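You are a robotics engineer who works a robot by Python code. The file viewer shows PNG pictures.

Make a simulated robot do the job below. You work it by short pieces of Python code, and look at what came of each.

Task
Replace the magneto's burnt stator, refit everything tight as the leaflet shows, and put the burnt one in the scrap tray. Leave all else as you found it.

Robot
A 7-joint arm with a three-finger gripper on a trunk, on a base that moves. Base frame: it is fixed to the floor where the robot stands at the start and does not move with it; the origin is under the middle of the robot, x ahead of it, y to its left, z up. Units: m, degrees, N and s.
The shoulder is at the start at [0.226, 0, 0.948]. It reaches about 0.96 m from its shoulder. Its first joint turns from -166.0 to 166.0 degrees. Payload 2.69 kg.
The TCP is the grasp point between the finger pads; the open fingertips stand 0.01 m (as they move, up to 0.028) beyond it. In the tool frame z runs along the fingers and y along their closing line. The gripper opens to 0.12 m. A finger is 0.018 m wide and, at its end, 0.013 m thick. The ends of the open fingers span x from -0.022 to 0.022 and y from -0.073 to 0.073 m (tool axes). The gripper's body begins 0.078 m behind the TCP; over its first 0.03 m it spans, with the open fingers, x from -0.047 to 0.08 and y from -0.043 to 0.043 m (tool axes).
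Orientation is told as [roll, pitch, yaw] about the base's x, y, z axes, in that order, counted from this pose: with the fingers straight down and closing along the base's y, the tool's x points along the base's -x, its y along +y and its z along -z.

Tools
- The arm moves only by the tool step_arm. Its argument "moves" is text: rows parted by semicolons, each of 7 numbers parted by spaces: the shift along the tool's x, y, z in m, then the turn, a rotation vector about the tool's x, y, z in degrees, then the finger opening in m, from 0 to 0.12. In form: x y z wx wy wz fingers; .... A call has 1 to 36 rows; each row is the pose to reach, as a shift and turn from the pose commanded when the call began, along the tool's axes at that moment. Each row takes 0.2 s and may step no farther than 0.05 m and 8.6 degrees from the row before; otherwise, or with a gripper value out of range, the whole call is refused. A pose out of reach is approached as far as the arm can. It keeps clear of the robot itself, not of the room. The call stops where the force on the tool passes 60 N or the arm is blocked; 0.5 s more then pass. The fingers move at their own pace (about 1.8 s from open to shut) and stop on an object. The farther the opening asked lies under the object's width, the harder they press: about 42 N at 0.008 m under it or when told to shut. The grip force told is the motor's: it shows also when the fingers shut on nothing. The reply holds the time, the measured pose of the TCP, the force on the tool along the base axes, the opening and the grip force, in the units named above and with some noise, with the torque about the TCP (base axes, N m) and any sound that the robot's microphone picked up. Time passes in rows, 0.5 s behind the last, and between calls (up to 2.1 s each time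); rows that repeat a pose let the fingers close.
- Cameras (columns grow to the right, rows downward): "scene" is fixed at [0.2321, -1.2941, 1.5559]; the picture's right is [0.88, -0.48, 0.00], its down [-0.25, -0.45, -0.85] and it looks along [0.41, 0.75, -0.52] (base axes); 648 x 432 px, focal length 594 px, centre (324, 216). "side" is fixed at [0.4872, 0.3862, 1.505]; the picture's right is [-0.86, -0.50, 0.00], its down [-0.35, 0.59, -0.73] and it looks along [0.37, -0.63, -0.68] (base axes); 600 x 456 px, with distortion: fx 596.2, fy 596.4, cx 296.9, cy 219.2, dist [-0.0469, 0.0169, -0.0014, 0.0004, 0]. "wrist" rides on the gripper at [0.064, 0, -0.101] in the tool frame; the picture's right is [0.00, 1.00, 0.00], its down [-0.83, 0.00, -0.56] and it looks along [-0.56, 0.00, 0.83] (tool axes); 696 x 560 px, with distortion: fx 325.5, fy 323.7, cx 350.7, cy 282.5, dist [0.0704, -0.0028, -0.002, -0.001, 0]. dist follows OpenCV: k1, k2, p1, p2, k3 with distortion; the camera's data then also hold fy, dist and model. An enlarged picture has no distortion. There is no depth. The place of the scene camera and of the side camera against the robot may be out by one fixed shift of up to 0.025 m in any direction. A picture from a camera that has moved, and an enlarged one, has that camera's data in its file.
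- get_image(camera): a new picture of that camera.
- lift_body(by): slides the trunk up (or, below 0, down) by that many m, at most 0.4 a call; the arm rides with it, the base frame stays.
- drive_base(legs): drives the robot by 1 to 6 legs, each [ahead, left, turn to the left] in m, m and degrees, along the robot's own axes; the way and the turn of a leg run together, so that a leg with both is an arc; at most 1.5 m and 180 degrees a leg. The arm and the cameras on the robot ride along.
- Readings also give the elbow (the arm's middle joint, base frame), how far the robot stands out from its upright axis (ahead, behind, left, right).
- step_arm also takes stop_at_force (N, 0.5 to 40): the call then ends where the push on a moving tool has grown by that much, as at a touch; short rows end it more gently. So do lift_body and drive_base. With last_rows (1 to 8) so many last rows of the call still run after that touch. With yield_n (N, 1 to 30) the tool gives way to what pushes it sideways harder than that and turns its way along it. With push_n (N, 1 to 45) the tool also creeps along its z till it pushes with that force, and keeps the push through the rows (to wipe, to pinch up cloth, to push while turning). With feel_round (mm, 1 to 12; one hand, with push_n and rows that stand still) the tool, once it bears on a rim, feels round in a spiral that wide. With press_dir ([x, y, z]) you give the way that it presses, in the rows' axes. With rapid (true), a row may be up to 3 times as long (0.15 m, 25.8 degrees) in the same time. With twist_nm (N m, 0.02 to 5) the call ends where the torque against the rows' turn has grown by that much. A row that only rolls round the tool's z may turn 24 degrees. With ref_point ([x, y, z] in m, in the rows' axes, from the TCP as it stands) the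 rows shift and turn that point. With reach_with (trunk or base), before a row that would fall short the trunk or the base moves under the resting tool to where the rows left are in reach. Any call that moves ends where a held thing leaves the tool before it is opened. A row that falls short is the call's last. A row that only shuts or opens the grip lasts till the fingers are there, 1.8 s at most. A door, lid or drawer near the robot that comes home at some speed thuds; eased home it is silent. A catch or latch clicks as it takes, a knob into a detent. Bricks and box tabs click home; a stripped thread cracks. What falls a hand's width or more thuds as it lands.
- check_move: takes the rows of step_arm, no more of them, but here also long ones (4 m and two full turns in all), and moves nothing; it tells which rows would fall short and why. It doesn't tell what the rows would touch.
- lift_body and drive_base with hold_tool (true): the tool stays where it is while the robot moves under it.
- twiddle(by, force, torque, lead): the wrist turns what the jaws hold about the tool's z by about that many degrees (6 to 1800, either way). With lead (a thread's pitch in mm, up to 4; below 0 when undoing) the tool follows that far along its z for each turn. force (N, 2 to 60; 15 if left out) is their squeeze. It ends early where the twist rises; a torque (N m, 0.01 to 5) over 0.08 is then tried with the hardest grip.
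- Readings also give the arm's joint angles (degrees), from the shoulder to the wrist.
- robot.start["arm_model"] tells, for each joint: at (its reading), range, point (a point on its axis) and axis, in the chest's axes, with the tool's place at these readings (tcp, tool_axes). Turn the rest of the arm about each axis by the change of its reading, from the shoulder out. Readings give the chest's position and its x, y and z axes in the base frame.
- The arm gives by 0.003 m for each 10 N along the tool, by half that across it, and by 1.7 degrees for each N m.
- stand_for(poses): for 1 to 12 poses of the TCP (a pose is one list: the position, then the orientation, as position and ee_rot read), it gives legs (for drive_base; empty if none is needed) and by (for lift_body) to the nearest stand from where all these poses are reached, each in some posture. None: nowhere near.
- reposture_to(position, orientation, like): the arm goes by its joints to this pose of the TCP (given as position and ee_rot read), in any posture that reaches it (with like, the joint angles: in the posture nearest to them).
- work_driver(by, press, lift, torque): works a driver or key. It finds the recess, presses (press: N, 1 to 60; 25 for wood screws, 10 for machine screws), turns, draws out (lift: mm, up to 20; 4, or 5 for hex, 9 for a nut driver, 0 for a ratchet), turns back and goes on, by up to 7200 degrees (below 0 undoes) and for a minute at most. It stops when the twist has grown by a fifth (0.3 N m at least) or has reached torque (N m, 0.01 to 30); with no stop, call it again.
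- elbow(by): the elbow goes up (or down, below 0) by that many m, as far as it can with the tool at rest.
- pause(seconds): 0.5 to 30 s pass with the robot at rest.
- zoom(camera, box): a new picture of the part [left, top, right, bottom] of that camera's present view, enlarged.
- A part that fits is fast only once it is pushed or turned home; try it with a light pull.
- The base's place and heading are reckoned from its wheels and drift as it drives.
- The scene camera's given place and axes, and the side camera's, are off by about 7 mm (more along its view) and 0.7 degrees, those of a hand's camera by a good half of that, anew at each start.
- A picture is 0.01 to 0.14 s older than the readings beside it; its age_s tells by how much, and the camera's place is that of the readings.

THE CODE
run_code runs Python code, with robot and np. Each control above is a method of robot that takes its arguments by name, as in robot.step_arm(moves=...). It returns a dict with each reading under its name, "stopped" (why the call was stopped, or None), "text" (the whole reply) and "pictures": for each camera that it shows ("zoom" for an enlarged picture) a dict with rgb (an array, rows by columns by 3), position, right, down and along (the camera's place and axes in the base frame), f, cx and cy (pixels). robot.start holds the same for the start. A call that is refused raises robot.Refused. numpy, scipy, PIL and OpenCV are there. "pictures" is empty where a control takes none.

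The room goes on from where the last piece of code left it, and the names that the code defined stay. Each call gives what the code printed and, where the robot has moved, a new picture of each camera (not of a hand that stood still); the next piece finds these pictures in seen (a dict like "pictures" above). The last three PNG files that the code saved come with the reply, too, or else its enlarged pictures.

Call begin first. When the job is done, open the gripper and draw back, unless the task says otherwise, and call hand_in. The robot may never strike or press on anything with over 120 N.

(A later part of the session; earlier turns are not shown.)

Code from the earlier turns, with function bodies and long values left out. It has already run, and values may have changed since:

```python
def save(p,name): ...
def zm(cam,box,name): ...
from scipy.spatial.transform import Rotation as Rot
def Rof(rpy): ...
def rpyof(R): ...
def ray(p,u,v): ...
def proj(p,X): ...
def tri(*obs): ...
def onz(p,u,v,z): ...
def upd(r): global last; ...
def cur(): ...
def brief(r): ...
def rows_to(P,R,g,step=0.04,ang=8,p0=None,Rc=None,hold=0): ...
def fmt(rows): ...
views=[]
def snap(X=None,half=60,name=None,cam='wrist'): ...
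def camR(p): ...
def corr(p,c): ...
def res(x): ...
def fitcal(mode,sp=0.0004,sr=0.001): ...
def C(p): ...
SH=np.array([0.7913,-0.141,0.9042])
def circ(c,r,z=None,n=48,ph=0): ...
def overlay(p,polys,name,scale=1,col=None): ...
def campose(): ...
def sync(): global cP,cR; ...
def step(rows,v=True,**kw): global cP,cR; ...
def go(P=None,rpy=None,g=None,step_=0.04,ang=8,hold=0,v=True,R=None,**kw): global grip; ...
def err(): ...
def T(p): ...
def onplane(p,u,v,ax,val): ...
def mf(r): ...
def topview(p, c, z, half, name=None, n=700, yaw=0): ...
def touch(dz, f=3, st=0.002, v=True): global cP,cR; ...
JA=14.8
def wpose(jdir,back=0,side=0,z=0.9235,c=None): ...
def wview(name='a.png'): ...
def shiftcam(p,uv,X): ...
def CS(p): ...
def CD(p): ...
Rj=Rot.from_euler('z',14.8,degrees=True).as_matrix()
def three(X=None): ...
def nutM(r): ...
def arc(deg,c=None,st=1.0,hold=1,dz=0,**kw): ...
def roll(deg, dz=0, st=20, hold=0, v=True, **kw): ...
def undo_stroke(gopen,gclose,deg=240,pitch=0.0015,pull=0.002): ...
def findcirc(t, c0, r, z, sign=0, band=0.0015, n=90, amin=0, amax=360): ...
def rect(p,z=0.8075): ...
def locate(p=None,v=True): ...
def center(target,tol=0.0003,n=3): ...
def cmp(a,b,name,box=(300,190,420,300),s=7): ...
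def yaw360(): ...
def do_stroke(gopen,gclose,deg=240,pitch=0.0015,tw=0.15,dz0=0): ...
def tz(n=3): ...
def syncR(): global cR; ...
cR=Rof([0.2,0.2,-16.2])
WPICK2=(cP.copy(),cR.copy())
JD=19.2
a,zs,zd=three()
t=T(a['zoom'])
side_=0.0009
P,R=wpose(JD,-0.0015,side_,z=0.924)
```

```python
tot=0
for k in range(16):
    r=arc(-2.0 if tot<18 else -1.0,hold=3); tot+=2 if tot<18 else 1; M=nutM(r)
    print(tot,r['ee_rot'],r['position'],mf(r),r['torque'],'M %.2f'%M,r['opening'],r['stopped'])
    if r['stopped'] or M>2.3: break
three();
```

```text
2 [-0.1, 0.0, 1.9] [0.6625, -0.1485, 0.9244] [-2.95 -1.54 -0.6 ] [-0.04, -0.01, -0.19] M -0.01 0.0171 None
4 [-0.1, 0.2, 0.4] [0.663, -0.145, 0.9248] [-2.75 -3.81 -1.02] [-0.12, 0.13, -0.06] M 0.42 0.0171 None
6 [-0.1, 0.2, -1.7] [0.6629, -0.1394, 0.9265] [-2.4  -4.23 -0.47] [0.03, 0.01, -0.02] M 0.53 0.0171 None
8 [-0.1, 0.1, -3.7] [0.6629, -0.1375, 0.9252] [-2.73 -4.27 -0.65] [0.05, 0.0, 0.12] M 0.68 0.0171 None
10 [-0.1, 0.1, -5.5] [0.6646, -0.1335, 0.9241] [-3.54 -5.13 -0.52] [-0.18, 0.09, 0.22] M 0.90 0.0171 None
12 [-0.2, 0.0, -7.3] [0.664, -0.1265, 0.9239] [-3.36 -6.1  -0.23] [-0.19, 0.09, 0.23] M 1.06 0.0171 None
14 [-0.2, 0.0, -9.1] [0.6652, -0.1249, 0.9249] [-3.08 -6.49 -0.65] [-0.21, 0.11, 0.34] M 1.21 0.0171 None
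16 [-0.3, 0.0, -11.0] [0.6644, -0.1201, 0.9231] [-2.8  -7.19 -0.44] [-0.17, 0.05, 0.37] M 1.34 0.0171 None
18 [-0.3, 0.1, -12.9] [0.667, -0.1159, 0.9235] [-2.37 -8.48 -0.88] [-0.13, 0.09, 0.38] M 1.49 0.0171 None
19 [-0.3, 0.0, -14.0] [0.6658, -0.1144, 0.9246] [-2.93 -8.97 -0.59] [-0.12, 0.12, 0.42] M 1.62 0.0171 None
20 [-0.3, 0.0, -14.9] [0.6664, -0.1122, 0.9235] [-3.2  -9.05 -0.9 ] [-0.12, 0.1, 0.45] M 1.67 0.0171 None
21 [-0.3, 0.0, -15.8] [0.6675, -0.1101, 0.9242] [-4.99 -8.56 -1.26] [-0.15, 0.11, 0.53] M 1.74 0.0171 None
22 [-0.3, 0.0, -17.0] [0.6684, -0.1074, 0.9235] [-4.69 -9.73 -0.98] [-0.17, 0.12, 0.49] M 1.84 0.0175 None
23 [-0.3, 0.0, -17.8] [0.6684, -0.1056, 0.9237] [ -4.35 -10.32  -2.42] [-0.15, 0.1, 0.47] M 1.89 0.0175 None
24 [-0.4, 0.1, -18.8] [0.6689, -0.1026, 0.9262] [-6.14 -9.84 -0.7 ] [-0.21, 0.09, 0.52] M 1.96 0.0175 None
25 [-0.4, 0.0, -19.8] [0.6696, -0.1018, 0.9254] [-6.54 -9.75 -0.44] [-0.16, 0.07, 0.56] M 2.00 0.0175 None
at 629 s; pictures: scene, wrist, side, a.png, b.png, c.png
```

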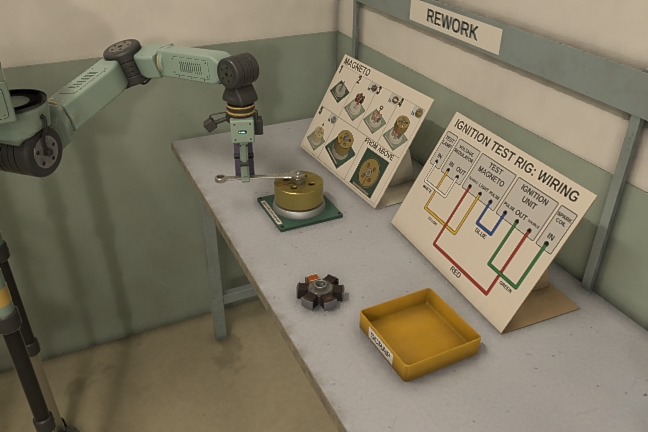

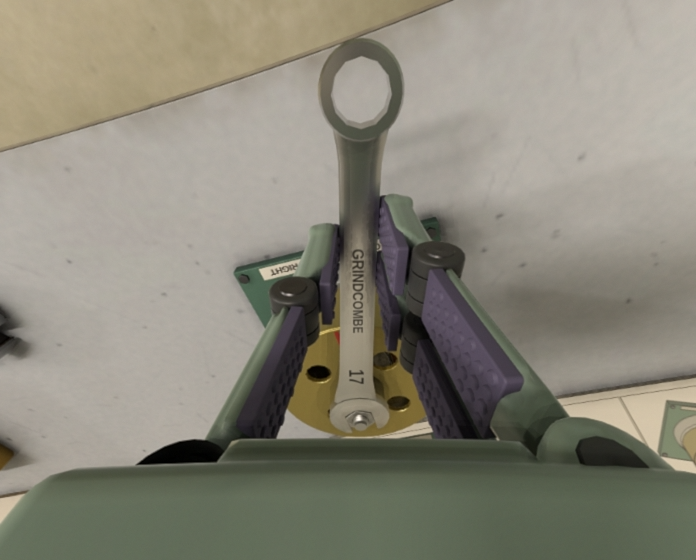

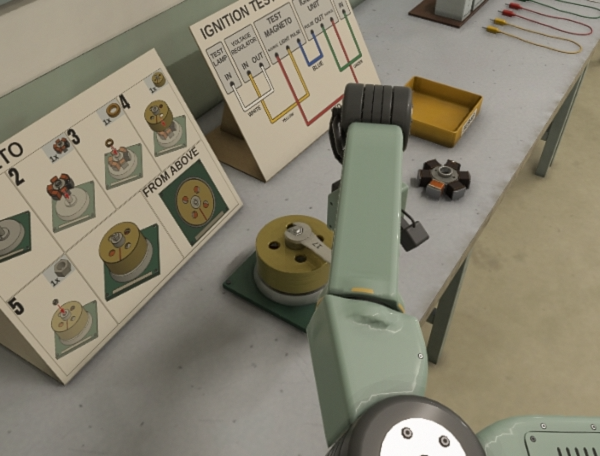

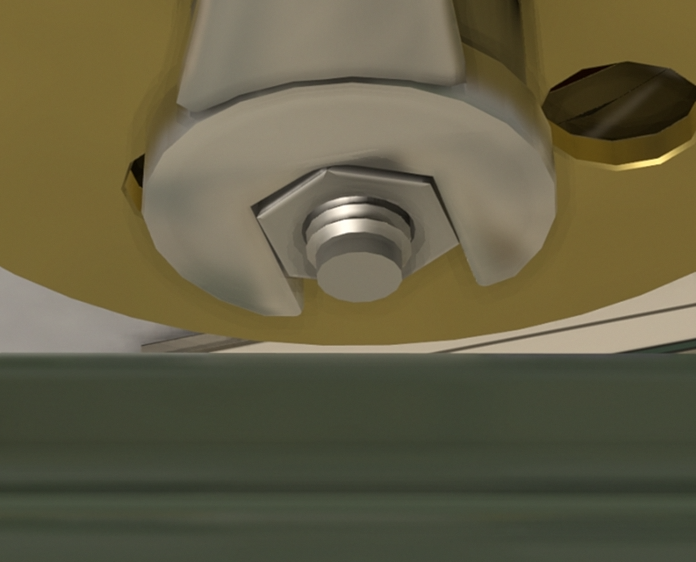

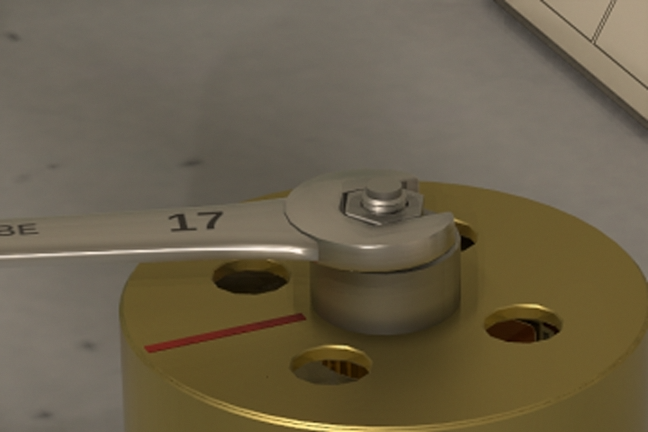

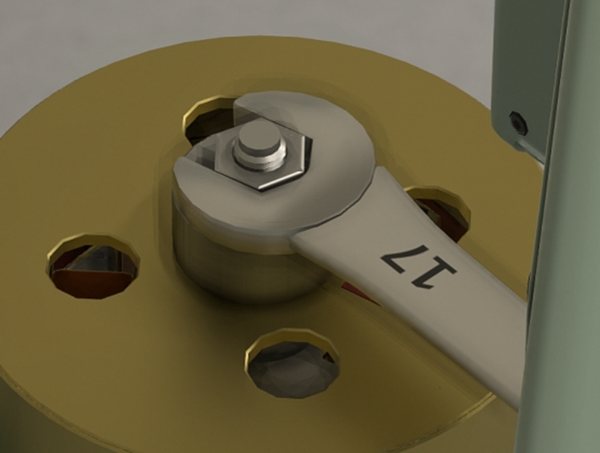

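```python
for k in range(5):
    r=arc(-1.0,hold=3); tot+=1; M=nutM(r)
    print(tot,r['ee_rot'],r['position'],mf(r),r['torque'],'M %.2f'%M,r['opening'],r['stopped'])
    if r['stopped'] or M>2.45: break
three();
```

```text
26 [-0.4, 0.2, -20.7] [0.67, -0.0998, 0.925] [-6.15 -9.5  -0.09] [-0.16, 0.06, 0.54] M 1.95 0.0175 None
27 [-0.4, 0.1, -21.8] [0.6714, -0.0981, 0.925] [-6.32 -9.95 -0.24] [-0.14, 0.07, 0.48] M 1.94 0.0175 None
28 [-0.4, 0.1, -22.9] [0.672, -0.0957, 0.9236] [-6.4  -9.67 -0.37] [-0.16, 0.04, 0.54] M 1.98 0.0175 None
29 [-0.4, 0.1, -23.8] [0.6741, -0.0943, 0.924] [-5.73 -9.27  0.04] [-0.17, 0.03, 0.63] M 1.98 0.0175 None
30 [-0.3, 0.1, -24.4] [0.6737, -0.0927, 0.9238] [-5.81 -9.02 -0.45] [-0.16, 0.09, 0.66] M 2.00 0.0175 None
at 633 s; pictures: scene, wrist, side, a.png, b.png, c.png
```

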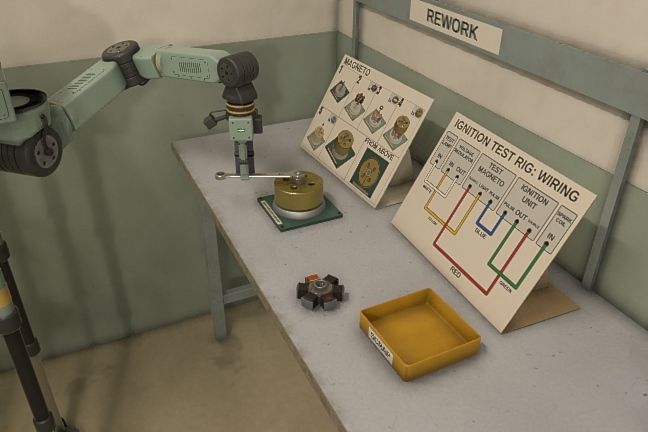

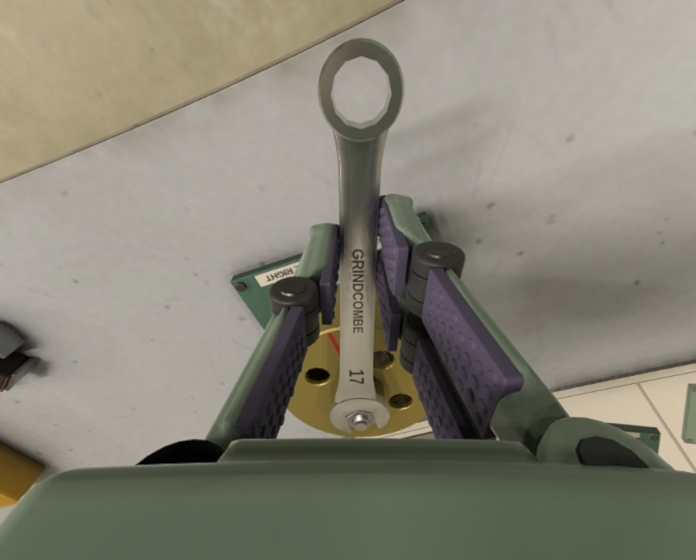

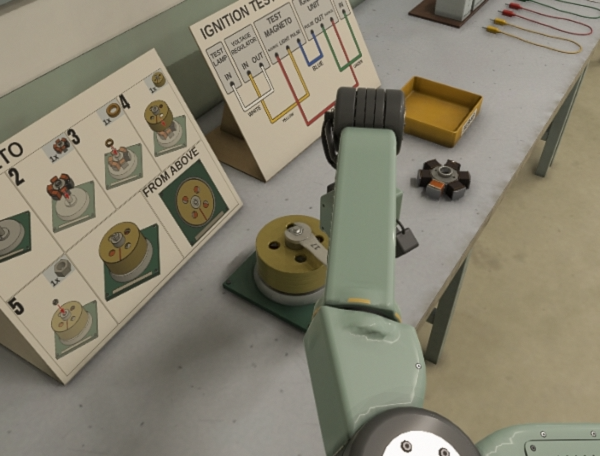

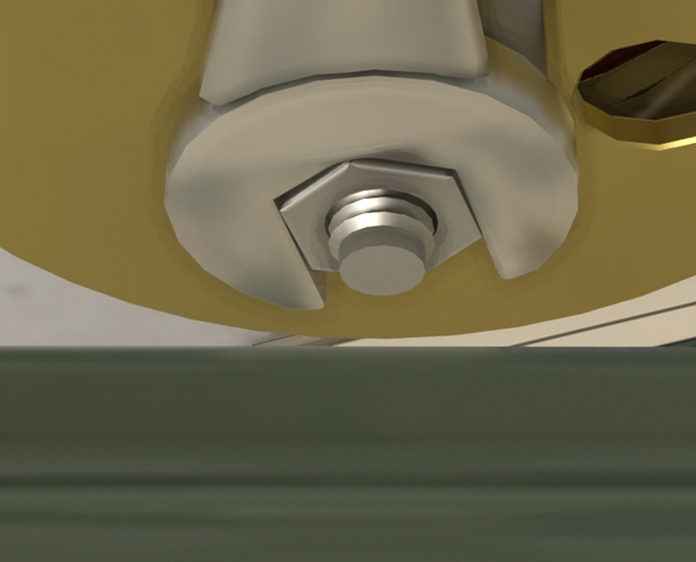

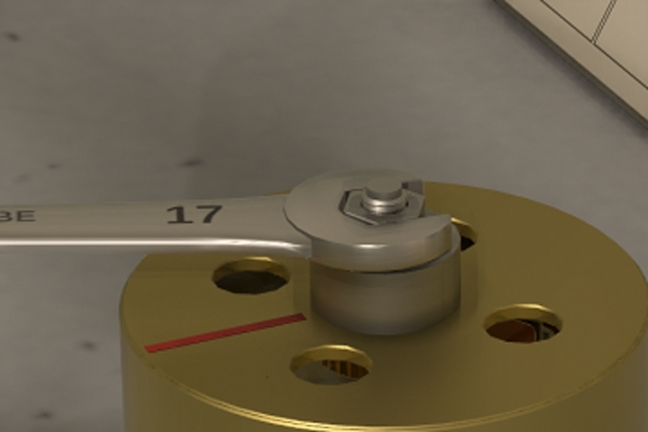

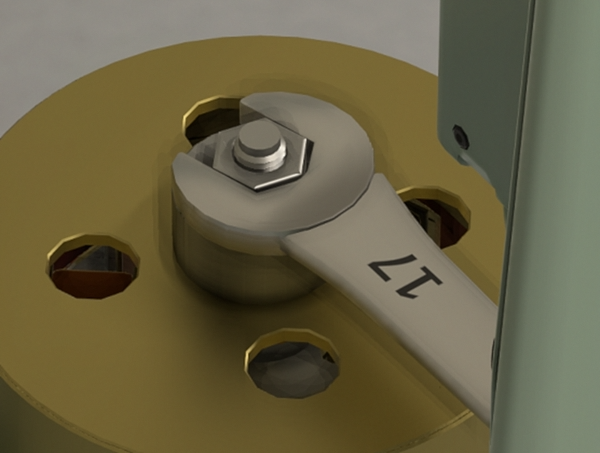

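```python
for k in range(6):
    r=arc(-1.0,hold=3); tot+=1; M=nutM(r)
    print(tot,r['ee_rot'],r['position'],mf(r),r['torque'],'M %.2f'%M,r['opening'],r['stopped'])
    if r['stopped'] or M>2.35: break
three();
```

```text
31 [-0.8, 0.1, -25.2] [0.674, -0.0923, 0.9238] [ -8.39 -13.57  -0.55] [-0.28, 0.13, 0.88] M 2.88 0.0175 None
at 634 s; pictures: scene, wrist, side, a.png, b.png, c.png
```

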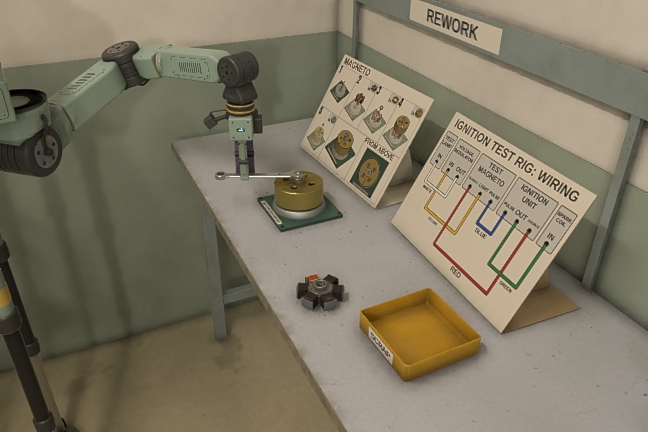

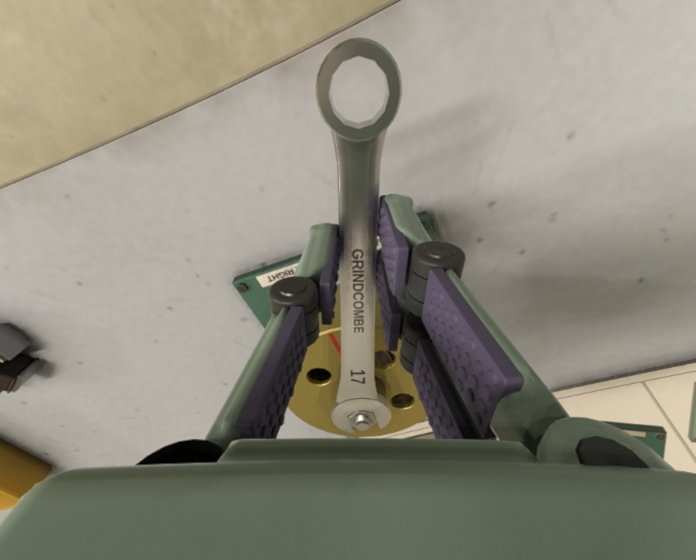

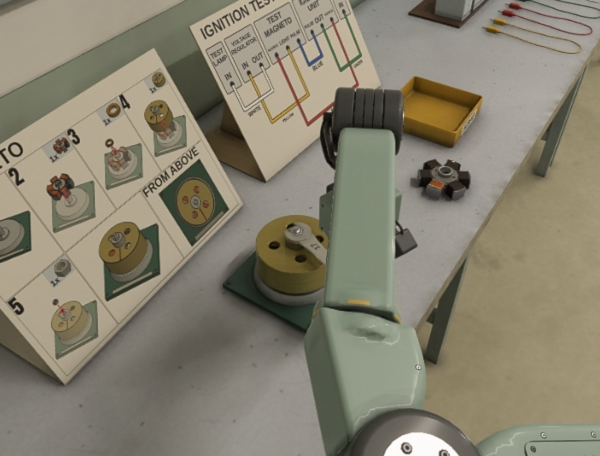

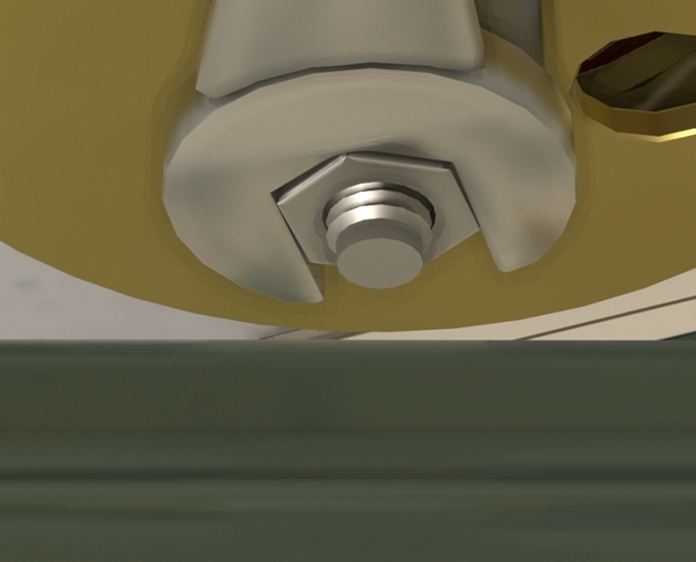

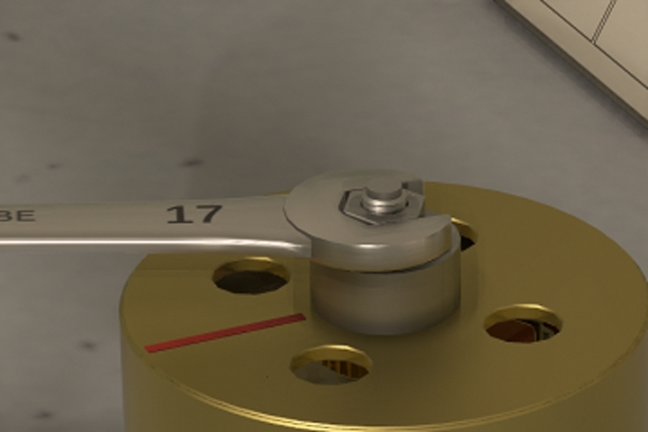

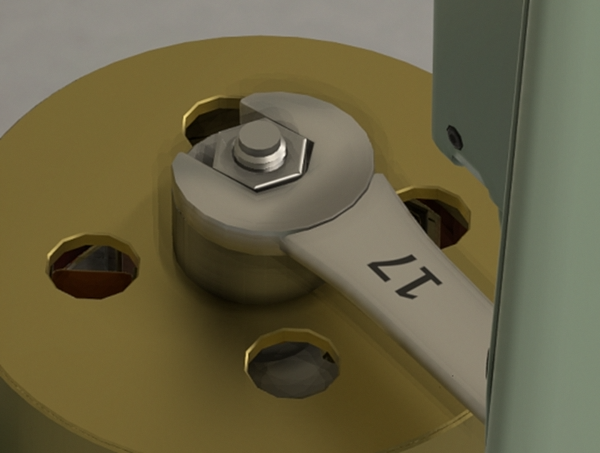

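```python
for k in range(6):
    r=arc(1.0,hold=3); M=nutM(r); print(r['ee_rot'],mf(r),'M %.2f'%M)
    if M<0.25: break
jd=np.radians(rpyof(cR)[2]+JA); d=np.array([np.cos(jd),np.sin(jd),0])
r=go(cP-0.028*d,step_=0.003,stop_at_force=14)
three();
```

```text
[-0.7, 0.1, -24.9] [ -5.39 -10.54  -0.42] M 2.06
[-0.2, 0.1, -24.5] [-3.6  -7.36  0.12] M 1.36
[-0.2, 0.1, -23.9] [-3.67 -2.65  0.23] M 0.56
[0.2, 0.1, -23.0] [-2.73 -0.3  -1.18] M 0.01
t 640.0 p [0.6463, -0.0895, 0.9229] rot [0.3, -0.1, -22.8] F [-0.4, -0.1, -1.5] T [0.02, 0.05, 0.0] op 0.0171 ff 41.8 j [-47.0, 101.9, 77.8, 114.8, 74.3, 96.0, 132.9] stop None
    ["joints allow a turn about the tool's z of: [40.0, -310.0]"]
at 640 s; pictures: scene, wrist, side, a.png, b.png, c.png
```

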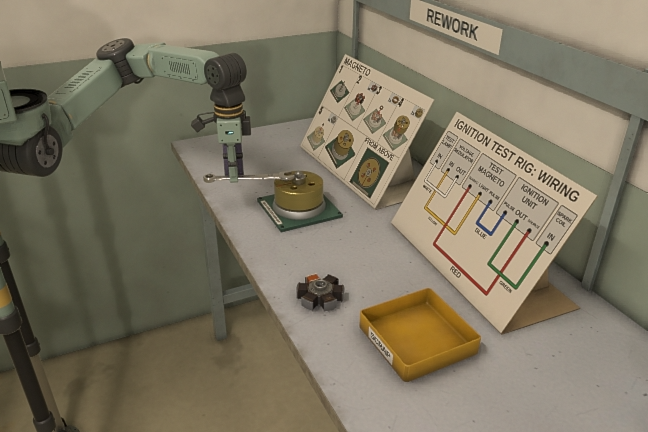

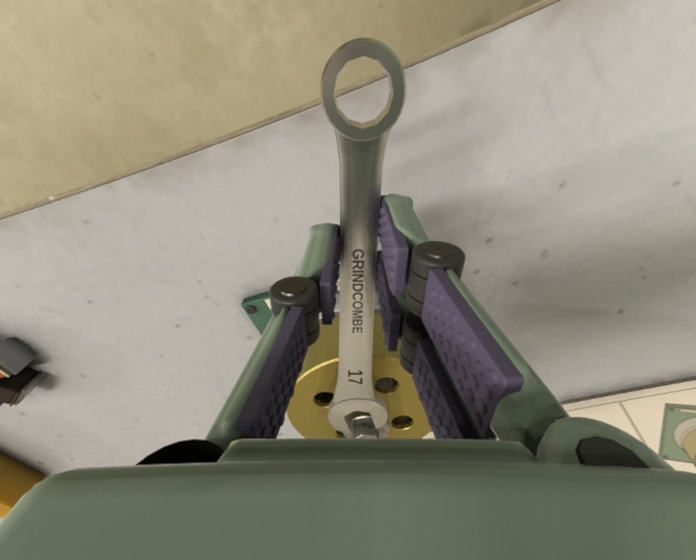

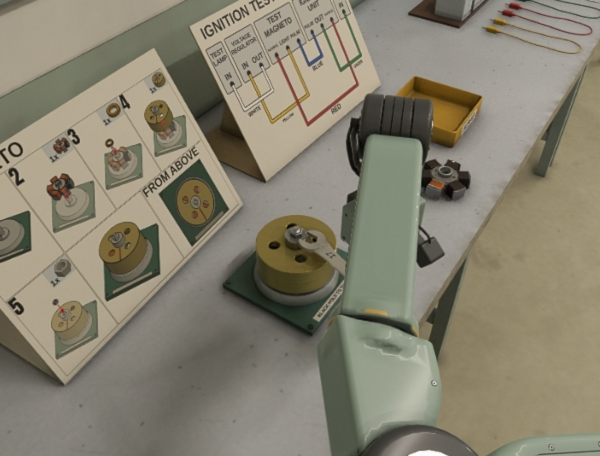

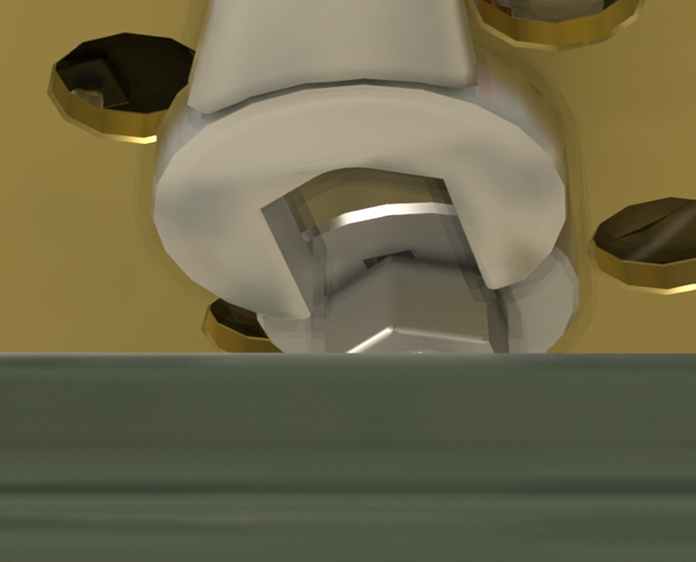

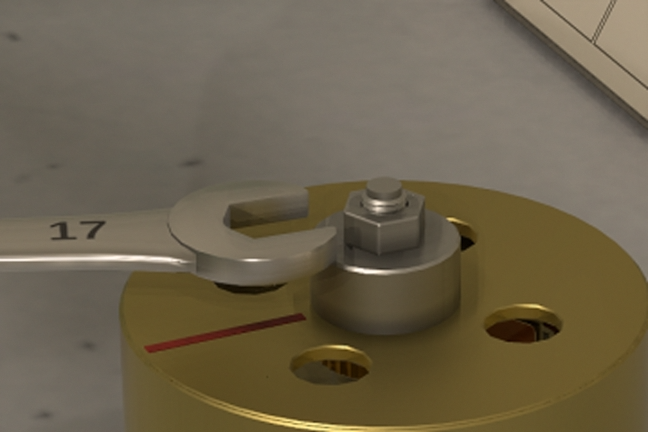

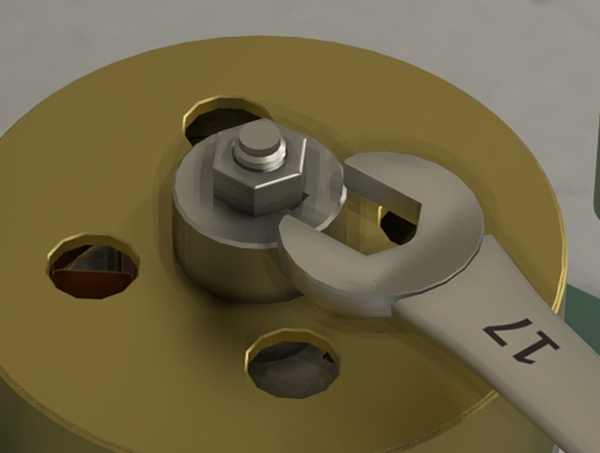

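```python
go([cP[0],cP[1],0.95],v=False)
go([0.68,0.0,0.95],[0,0,-10],v=False)
go([WPICK2[0][0],WPICK2[0][1],0.90],R=WPICK2[1],step_=0.03,v=False)
go([WPICK2[0][0],WPICK2[0][1],0.838],R=WPICK2[1],step_=0.015,hold=1)
touch(0.014,f=3,st=0.0015)
go(g=0.034,hold=1,v=False)
go(cP+[0,0,0.03],step_=0.015,v=False)
snap(name='a.png')
go([0.72,0.1,0.98],[0,0,0],v=False)
go([0.74,-0.141,0.98],[0,0,-3.5],g=0.115,hold=1,v=False)
snap(SH-[0,0,0.04],120,'b.png')
print(robot.stand_for(poses=[[0.672,-0.47,0.828,0,0,-3.4],[0.672,-0.47,0.95,0,0,-3.4],[0.772,-0.665,0.95,0,0,-3.4],[0.772,-0.665,0.83,0,0,-3.4]])['text'])
```

```text
t 645.1 p [0.7351, 0.1889, 0.8375] rot [0.0, -0.1, -16.7] F [0.5, 0.3, -1.3] T [0.03, 0.04, 0.01] op 0.0171 ff 41.7 j [-67.1, 92.0, 85.9, 93.7, 87.8, 93.9, 170.0] stop None
    ["joints allow a turn about the tool's z of: [0.0, -340.0]"]
touch [0.7345 0.1884 0.8291] [0.7358, 0.1883, 0.8282] [0.2, -0.5, 0.3] [0.03, 0.14, 0.05]
legs: [[0.225, -0.225, 0.0]]
by: 0.0
at 652 s; pictures: scene, wrist, side, a.png, b.png
```

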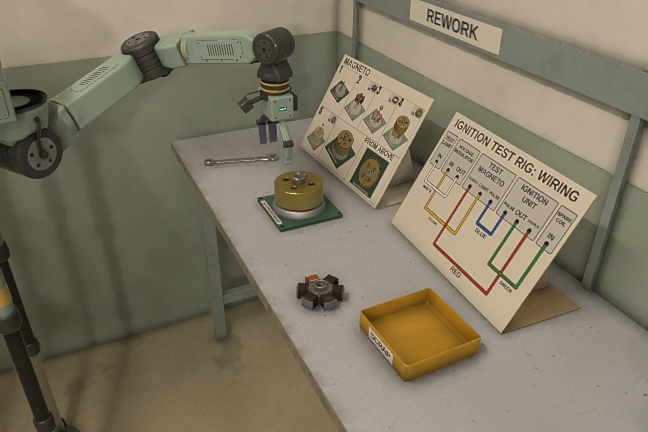

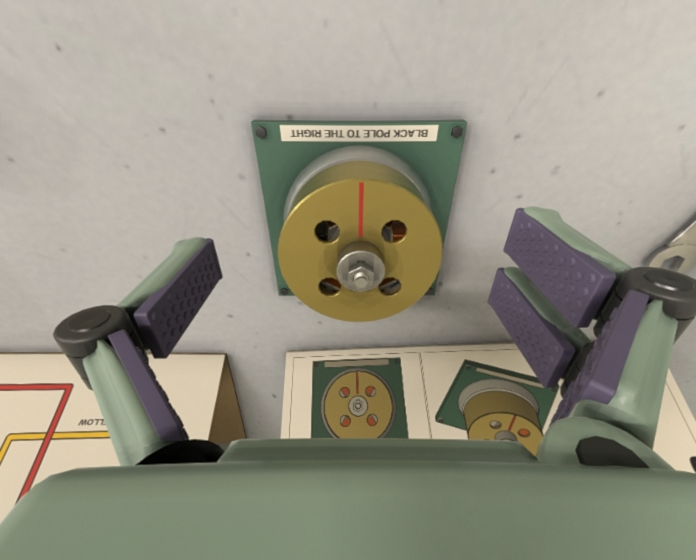

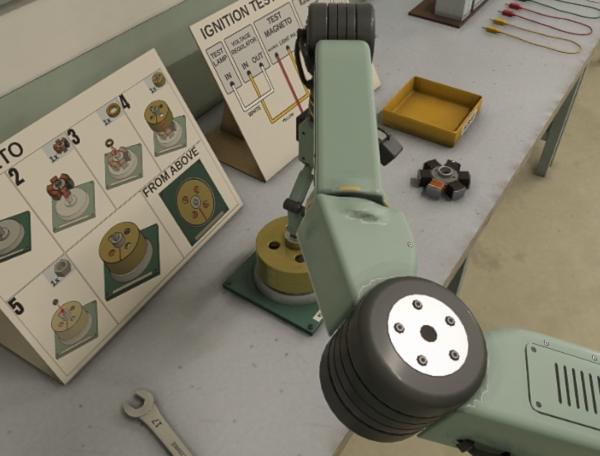

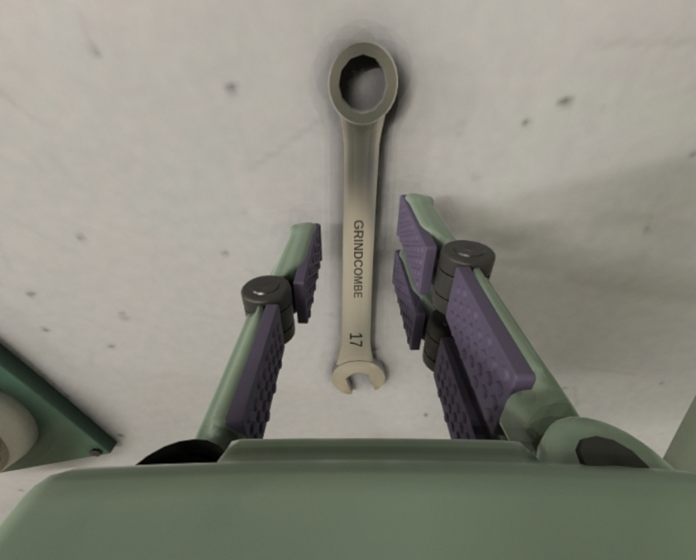

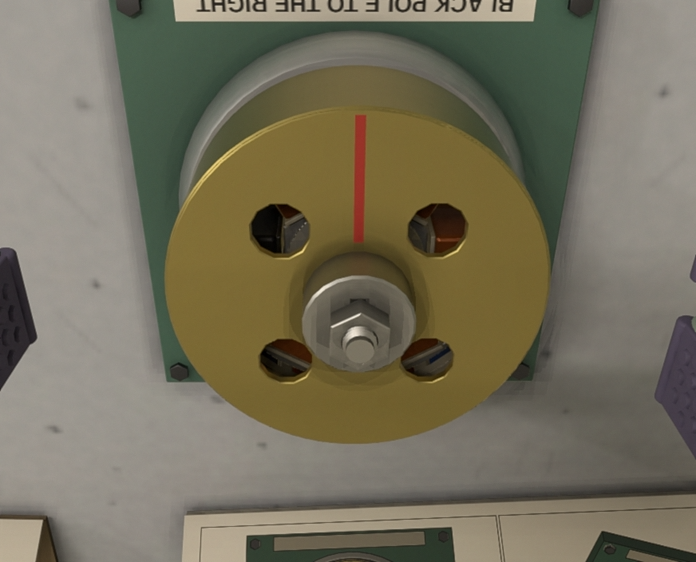

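```python
q=C(views[2]['full'])
print([onz(q,*uv,0.0).round(2) for uv in [(205,368),(270,410),(330,418),(395,405),(470,398),(555,415)]])
go([0.55,-0.35,1.0],[0,0,0],v=False)
roll(150,st=20,hold=2)
f=snap(name='a.png')
topview(C(f['full']),[0.2,-0.4],0.0,0.8,'b.png',n=801);
```

```text
[array([-0.34,  0.54,  0.  ]), array([-0.66,  0.28,  0.  ]), array([-0.73, -0.04,  0.  ]), array([-0.62, -0.38,  0.  ]), array([-0.56, -0.75,  0.  ]), array([-0.68, -1.21,  0.  ])]
t 656.4 p [0.5495, -0.3499, 0.9986] rot [-0.1, 0.1, 149.8] F [-0.2, -1.1, 0.4] T [-0.03, -0.03, 0.01] op 0.1152 ff 0.0 j [-7.2, 112.4, 78.2, 100.1, 65.8, 97.0, -66.5] stop None
    ['mean force: [-0.03, 0.07, 0.18]', "joints allow a turn about the tool's z of: [240.0, -110.0]"]
at 656 s; pictures: scene, wrist, side, a.png, b.png
```

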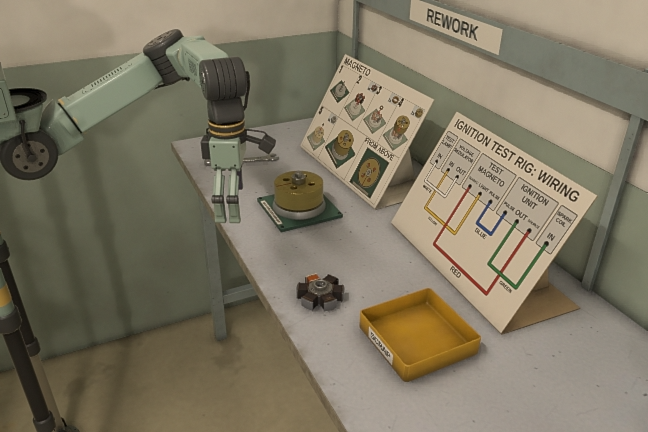

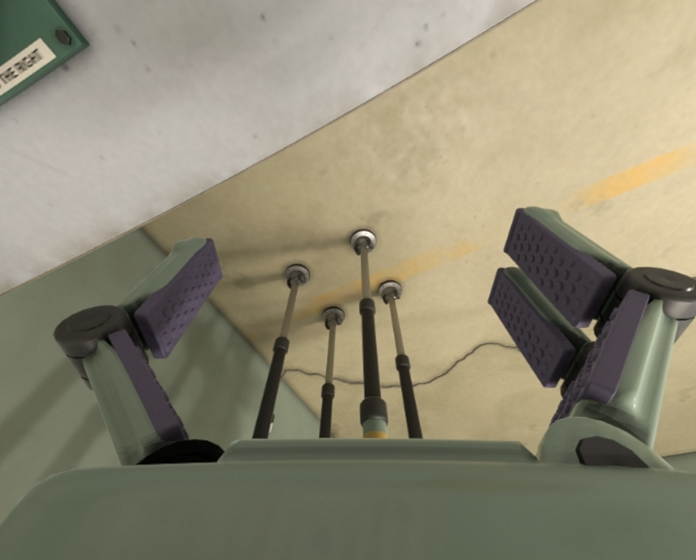

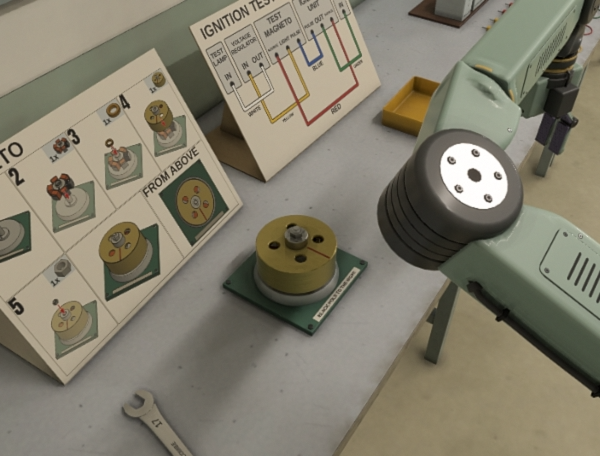

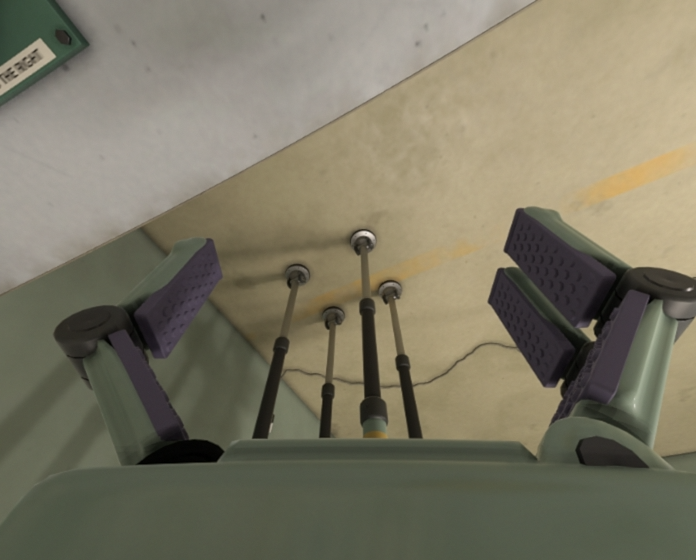

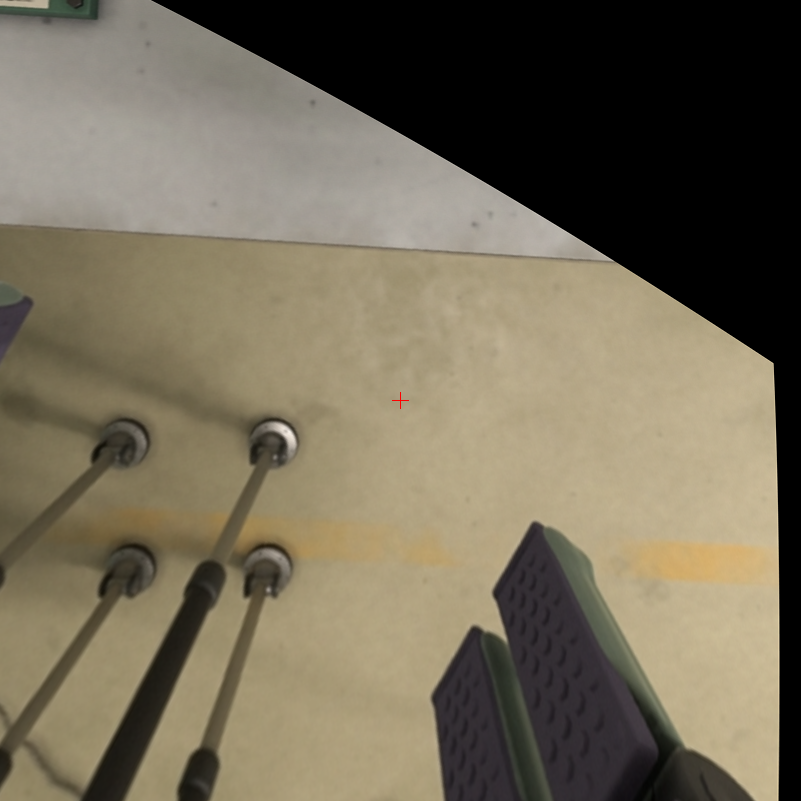

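```python
roll(-153.5,st=20,v=False)
go([0.62,-0.12,1.0],[0,0,-3.5],v=False)
r=upd(robot.drive_base(legs=[[0.0,-0.40,0]])); print(r['text'])
sync()
go([0.70,-0.57,0.98],[0,0,-3.5],hold=2)
f=snap(); topview(C(f['full']),[0.74,-0.58],0.8255,0.2,'b.png',n=801);
```

```text
time: 664.1
position: [0.619, -0.5219, 1.0017]
ee_rot: [0.0, 0.2, -3.6]
force: [-0.2, 0.5, -0.3]
torque: [-0.03, -0.01, -0.01]
opening: 0.1152
finger_force: 0.1
joint angles: [-42.4, 105.3, 68.0, 112.4, 66.8, 103.5, 107.8]
elbow: [0.5016, -0.1938, 1.1405]
trunk travel left (down, up): [-0.608, 0.006]
robot x, y, heading: [-0.0008, -0.4046, 0.1]
stands out: [0.667, 0.306, 0.306, 0.306]
chest position: [0.1254, -0.4024, 1.0306]
chest axes: [[1.0, 0.0007, 0.0], [-0.0007, 1.0, -0.0002], [0.0, 0.0002, 1.0]]
t 665.2 p [0.6992, -0.5711, 0.9797] rot [0.1, 0.3, -3.6] F [-0.3, -0.2, -0.1] T [-0.02, -0.04, -0.02] op 0.1152 ff 0.0 j [-30.1, 104.6, 76.0, 95.4, 73.6, 102.2, 114.8] stop None
    ['mean force: [0.88, -0.84, 0.32]', "joints allow a turn about the tool's z of: [60.0, -290.0]"]
at 665 s; pictures: scene, wrist, side, b.png
```

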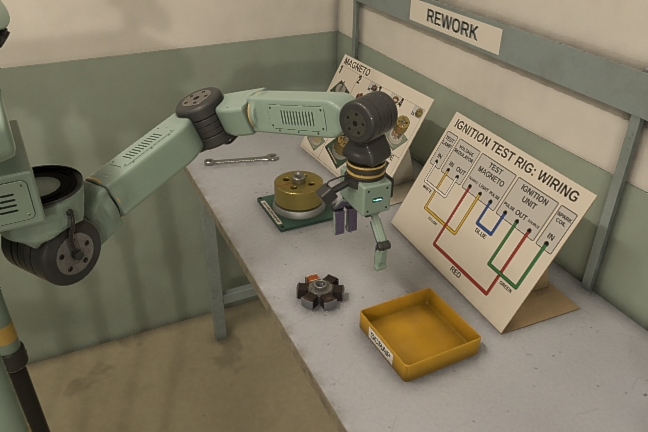

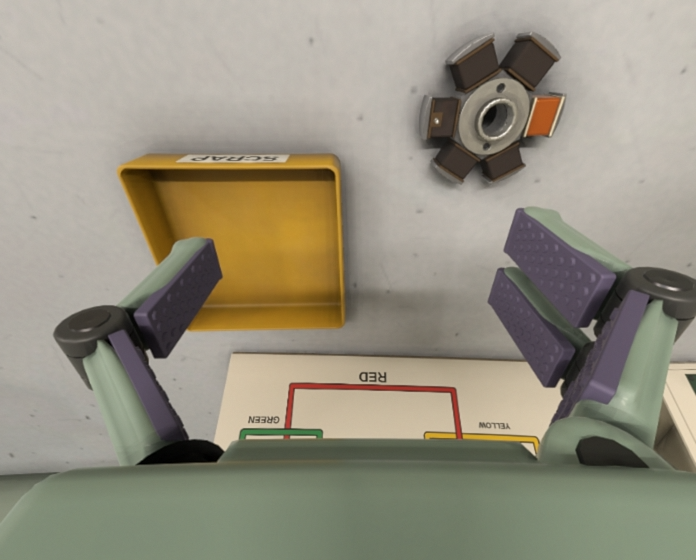

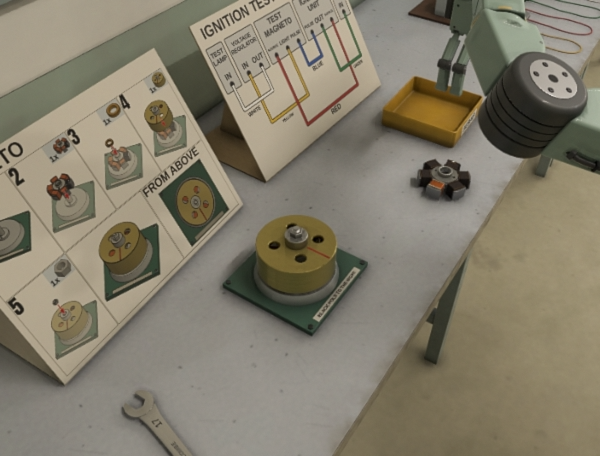

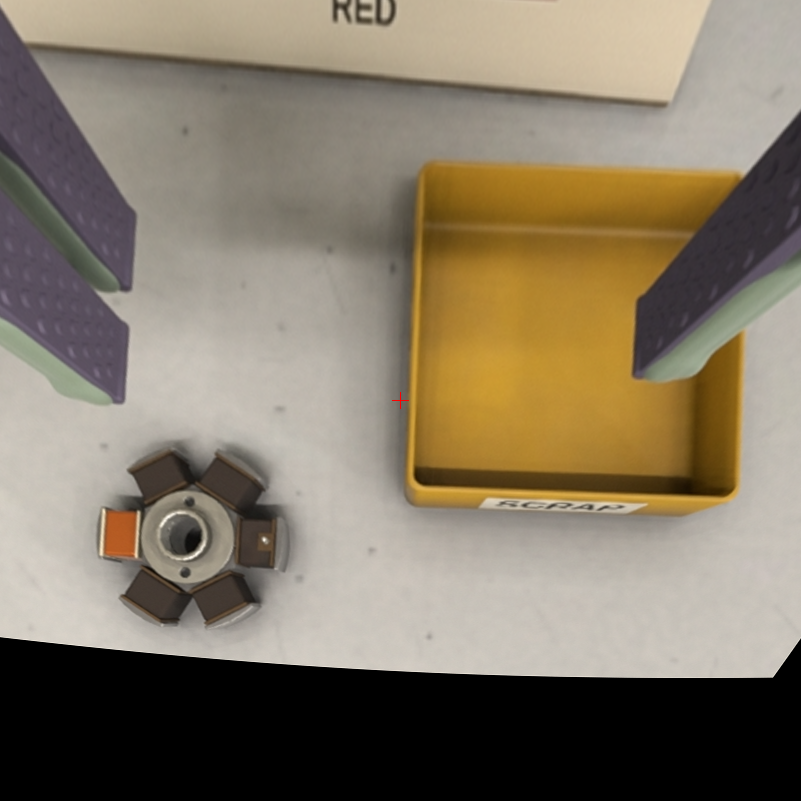

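```python
q=C(f['full']); cs=np.array([onz(q,*uv,0.84) for uv in [(118,168),(340,163),(343,328),(188,331)]]); print(cs); TR=cs.mean(0)[:2]; print(TR)
go([0.6715,-0.4735,0.95],v=False)
go([0.6715,-0.4735,0.86],step_=0.02,hold=2)
a=snap(cP+cR@[0,0,0.033],140,'a.png'); c_,q_=findcirc(T(a['zoom']),[0,0],0.0232,0.86-0.8255,amin=-80,amax=80,band=0.002); print(c_,q_)
go(cP+cR@[c_[0],c_[1],0],v=False)
r=go([cP[0],cP[1],0.8285],step_=0.004,stop_at_force=4)
if not r['stopped']:
    go(g=0.082,hold=3)
    go([cP[0],cP[1],0.90],step_=0.01,hold=2)
```

```text
[[ 0.6884 -0.7366  0.84  ]
 [ 0.6908 -0.5812  0.84  ]
 [ 0.8472 -0.5897  0.84  ]
 [ 0.8418 -0.7402  0.84  ]]
[ 0.7671 -0.6619]
t 667.7 p [0.6713, -0.4743, 0.8591] rot [-0.1, 0.1, -3.6] F [0.7, 0.2, -0.2] T [0.03, -0.02, -0.01] op 0.1152 ff 0.1 j [-47.8, 97.3, 85.4, 113.1, 81.5, 91.4, 117.9] stop None
    ['mean force: [0.26, -0.15, -0.84]', "joints allow a turn about the tool's z of: [50.0, -290.0]"]
[-0.0004  0.0024  0.0233] 0.9555555555555556
t 670.2 p [0.6714, -0.4711, 0.8268] rot [-0.1, 0.1, -3.6] F [-0.5, 0.3, -1.0] T [-0.02, -0.03, -0.05] op 0.1152 ff 0.1 j [-48.1, 95.1, 88.8, 113.7, 84.8, 89.1, 118.0] stop None
    ["joints allow a turn about the tool's z of: [50.0, -290.0]"]
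t 672.0 p [0.6714, -0.4711, 0.8271] rot [-0.1, 0.1, -3.6] F [0.5, -1.9, 0.2] T [0.16, 0.05, -0.01] op 0.0961 ff 41.9 j [-48.2, 95.1, 88.8, 113.7, 84.8, 89.1, 118.0] stop None
    ['mean force: [0.07, -0.33, 0.65]', "joints allow a turn about the tool's z of: [50.0, -290.0]"]
t 674.2 p [0.6728, -0.4717, 0.8997] rot [-0.1, 0.1, -3.6] F [-0.6, 0.8, -6.4] T [-0.02, 0.0, 0.01] op 0.0961 ff 42.0 j [-48.1, 100.2, 81.4, 111.6, 77.2, 94.2, 118.8] stop None
    ['mean force: [-0.32, 0.06, -6.09]', "joints allow a turn about the tool's z of: [50.0, -300.0]"]
at 674 s; pictures: scene, wrist, side, a.png
```

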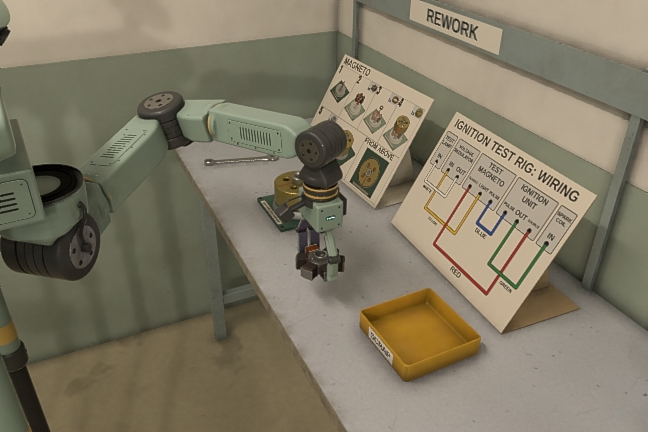

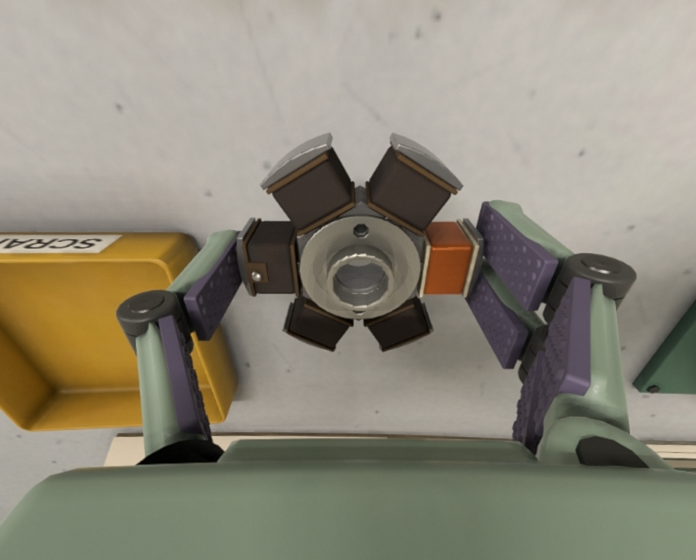

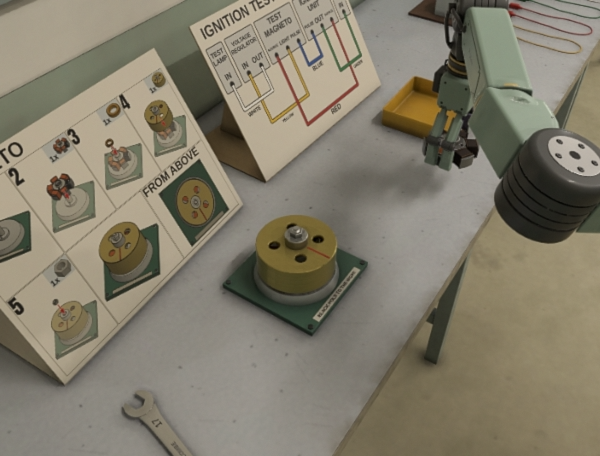

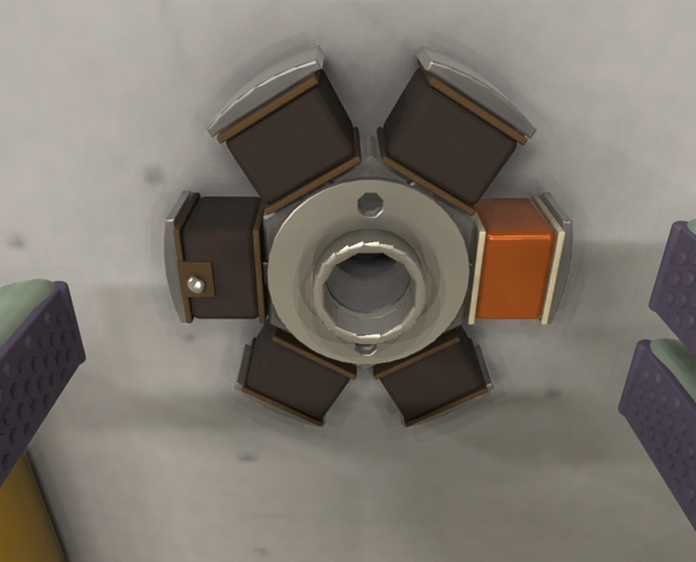

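```python
go([cP[0],cP[1],0.915],v=False)
go([0.768,-0.661,0.915],[0,0,42.5],step_=0.02,hold=1)
go([0.768,-0.661,0.88],step_=0.01,v=False)
touch(0.06,f=4,st=0.003)
for k in range(5):
    r=go(cP-[0,0,0.001],hold=2,v=False); print(cP[2],r['position'],mf(r))
    if mf(r)[2]>-1.5: break
snap([0.768,-0.661,0.83],65,'c.png',cam='scene');
```

```text
t 677.5 p [0.7681, -0.6611, 0.914] rot [-0.1, -0.2, 42.6] F [-0.4, 0.3, -5.7] T [0.02, 0.02, -0.02] op 0.0961 ff 42.3 j [-13.0, 104.3, 90.4, 75.9, 76.4, 93.2, 74.3] stop None
    ["joints allow a turn about the tool's z of: [90.0, -250.0]"]
touch [ 0.768  -0.661   0.8318] [0.7679, -0.6625, 0.8316] [-0.2, 0.2, -4.4] [0.0, -0.02, 0.01]
0.8308157020047865 [0.7692, -0.6615, 0.832] [ 0.39 -0.67 -2.79]
0.8298157020047865 [0.7692, -0.6613, 0.832] [-0.16  0.   -0.61]
at 685 s; pictures: scene, wrist, side, c.png
```

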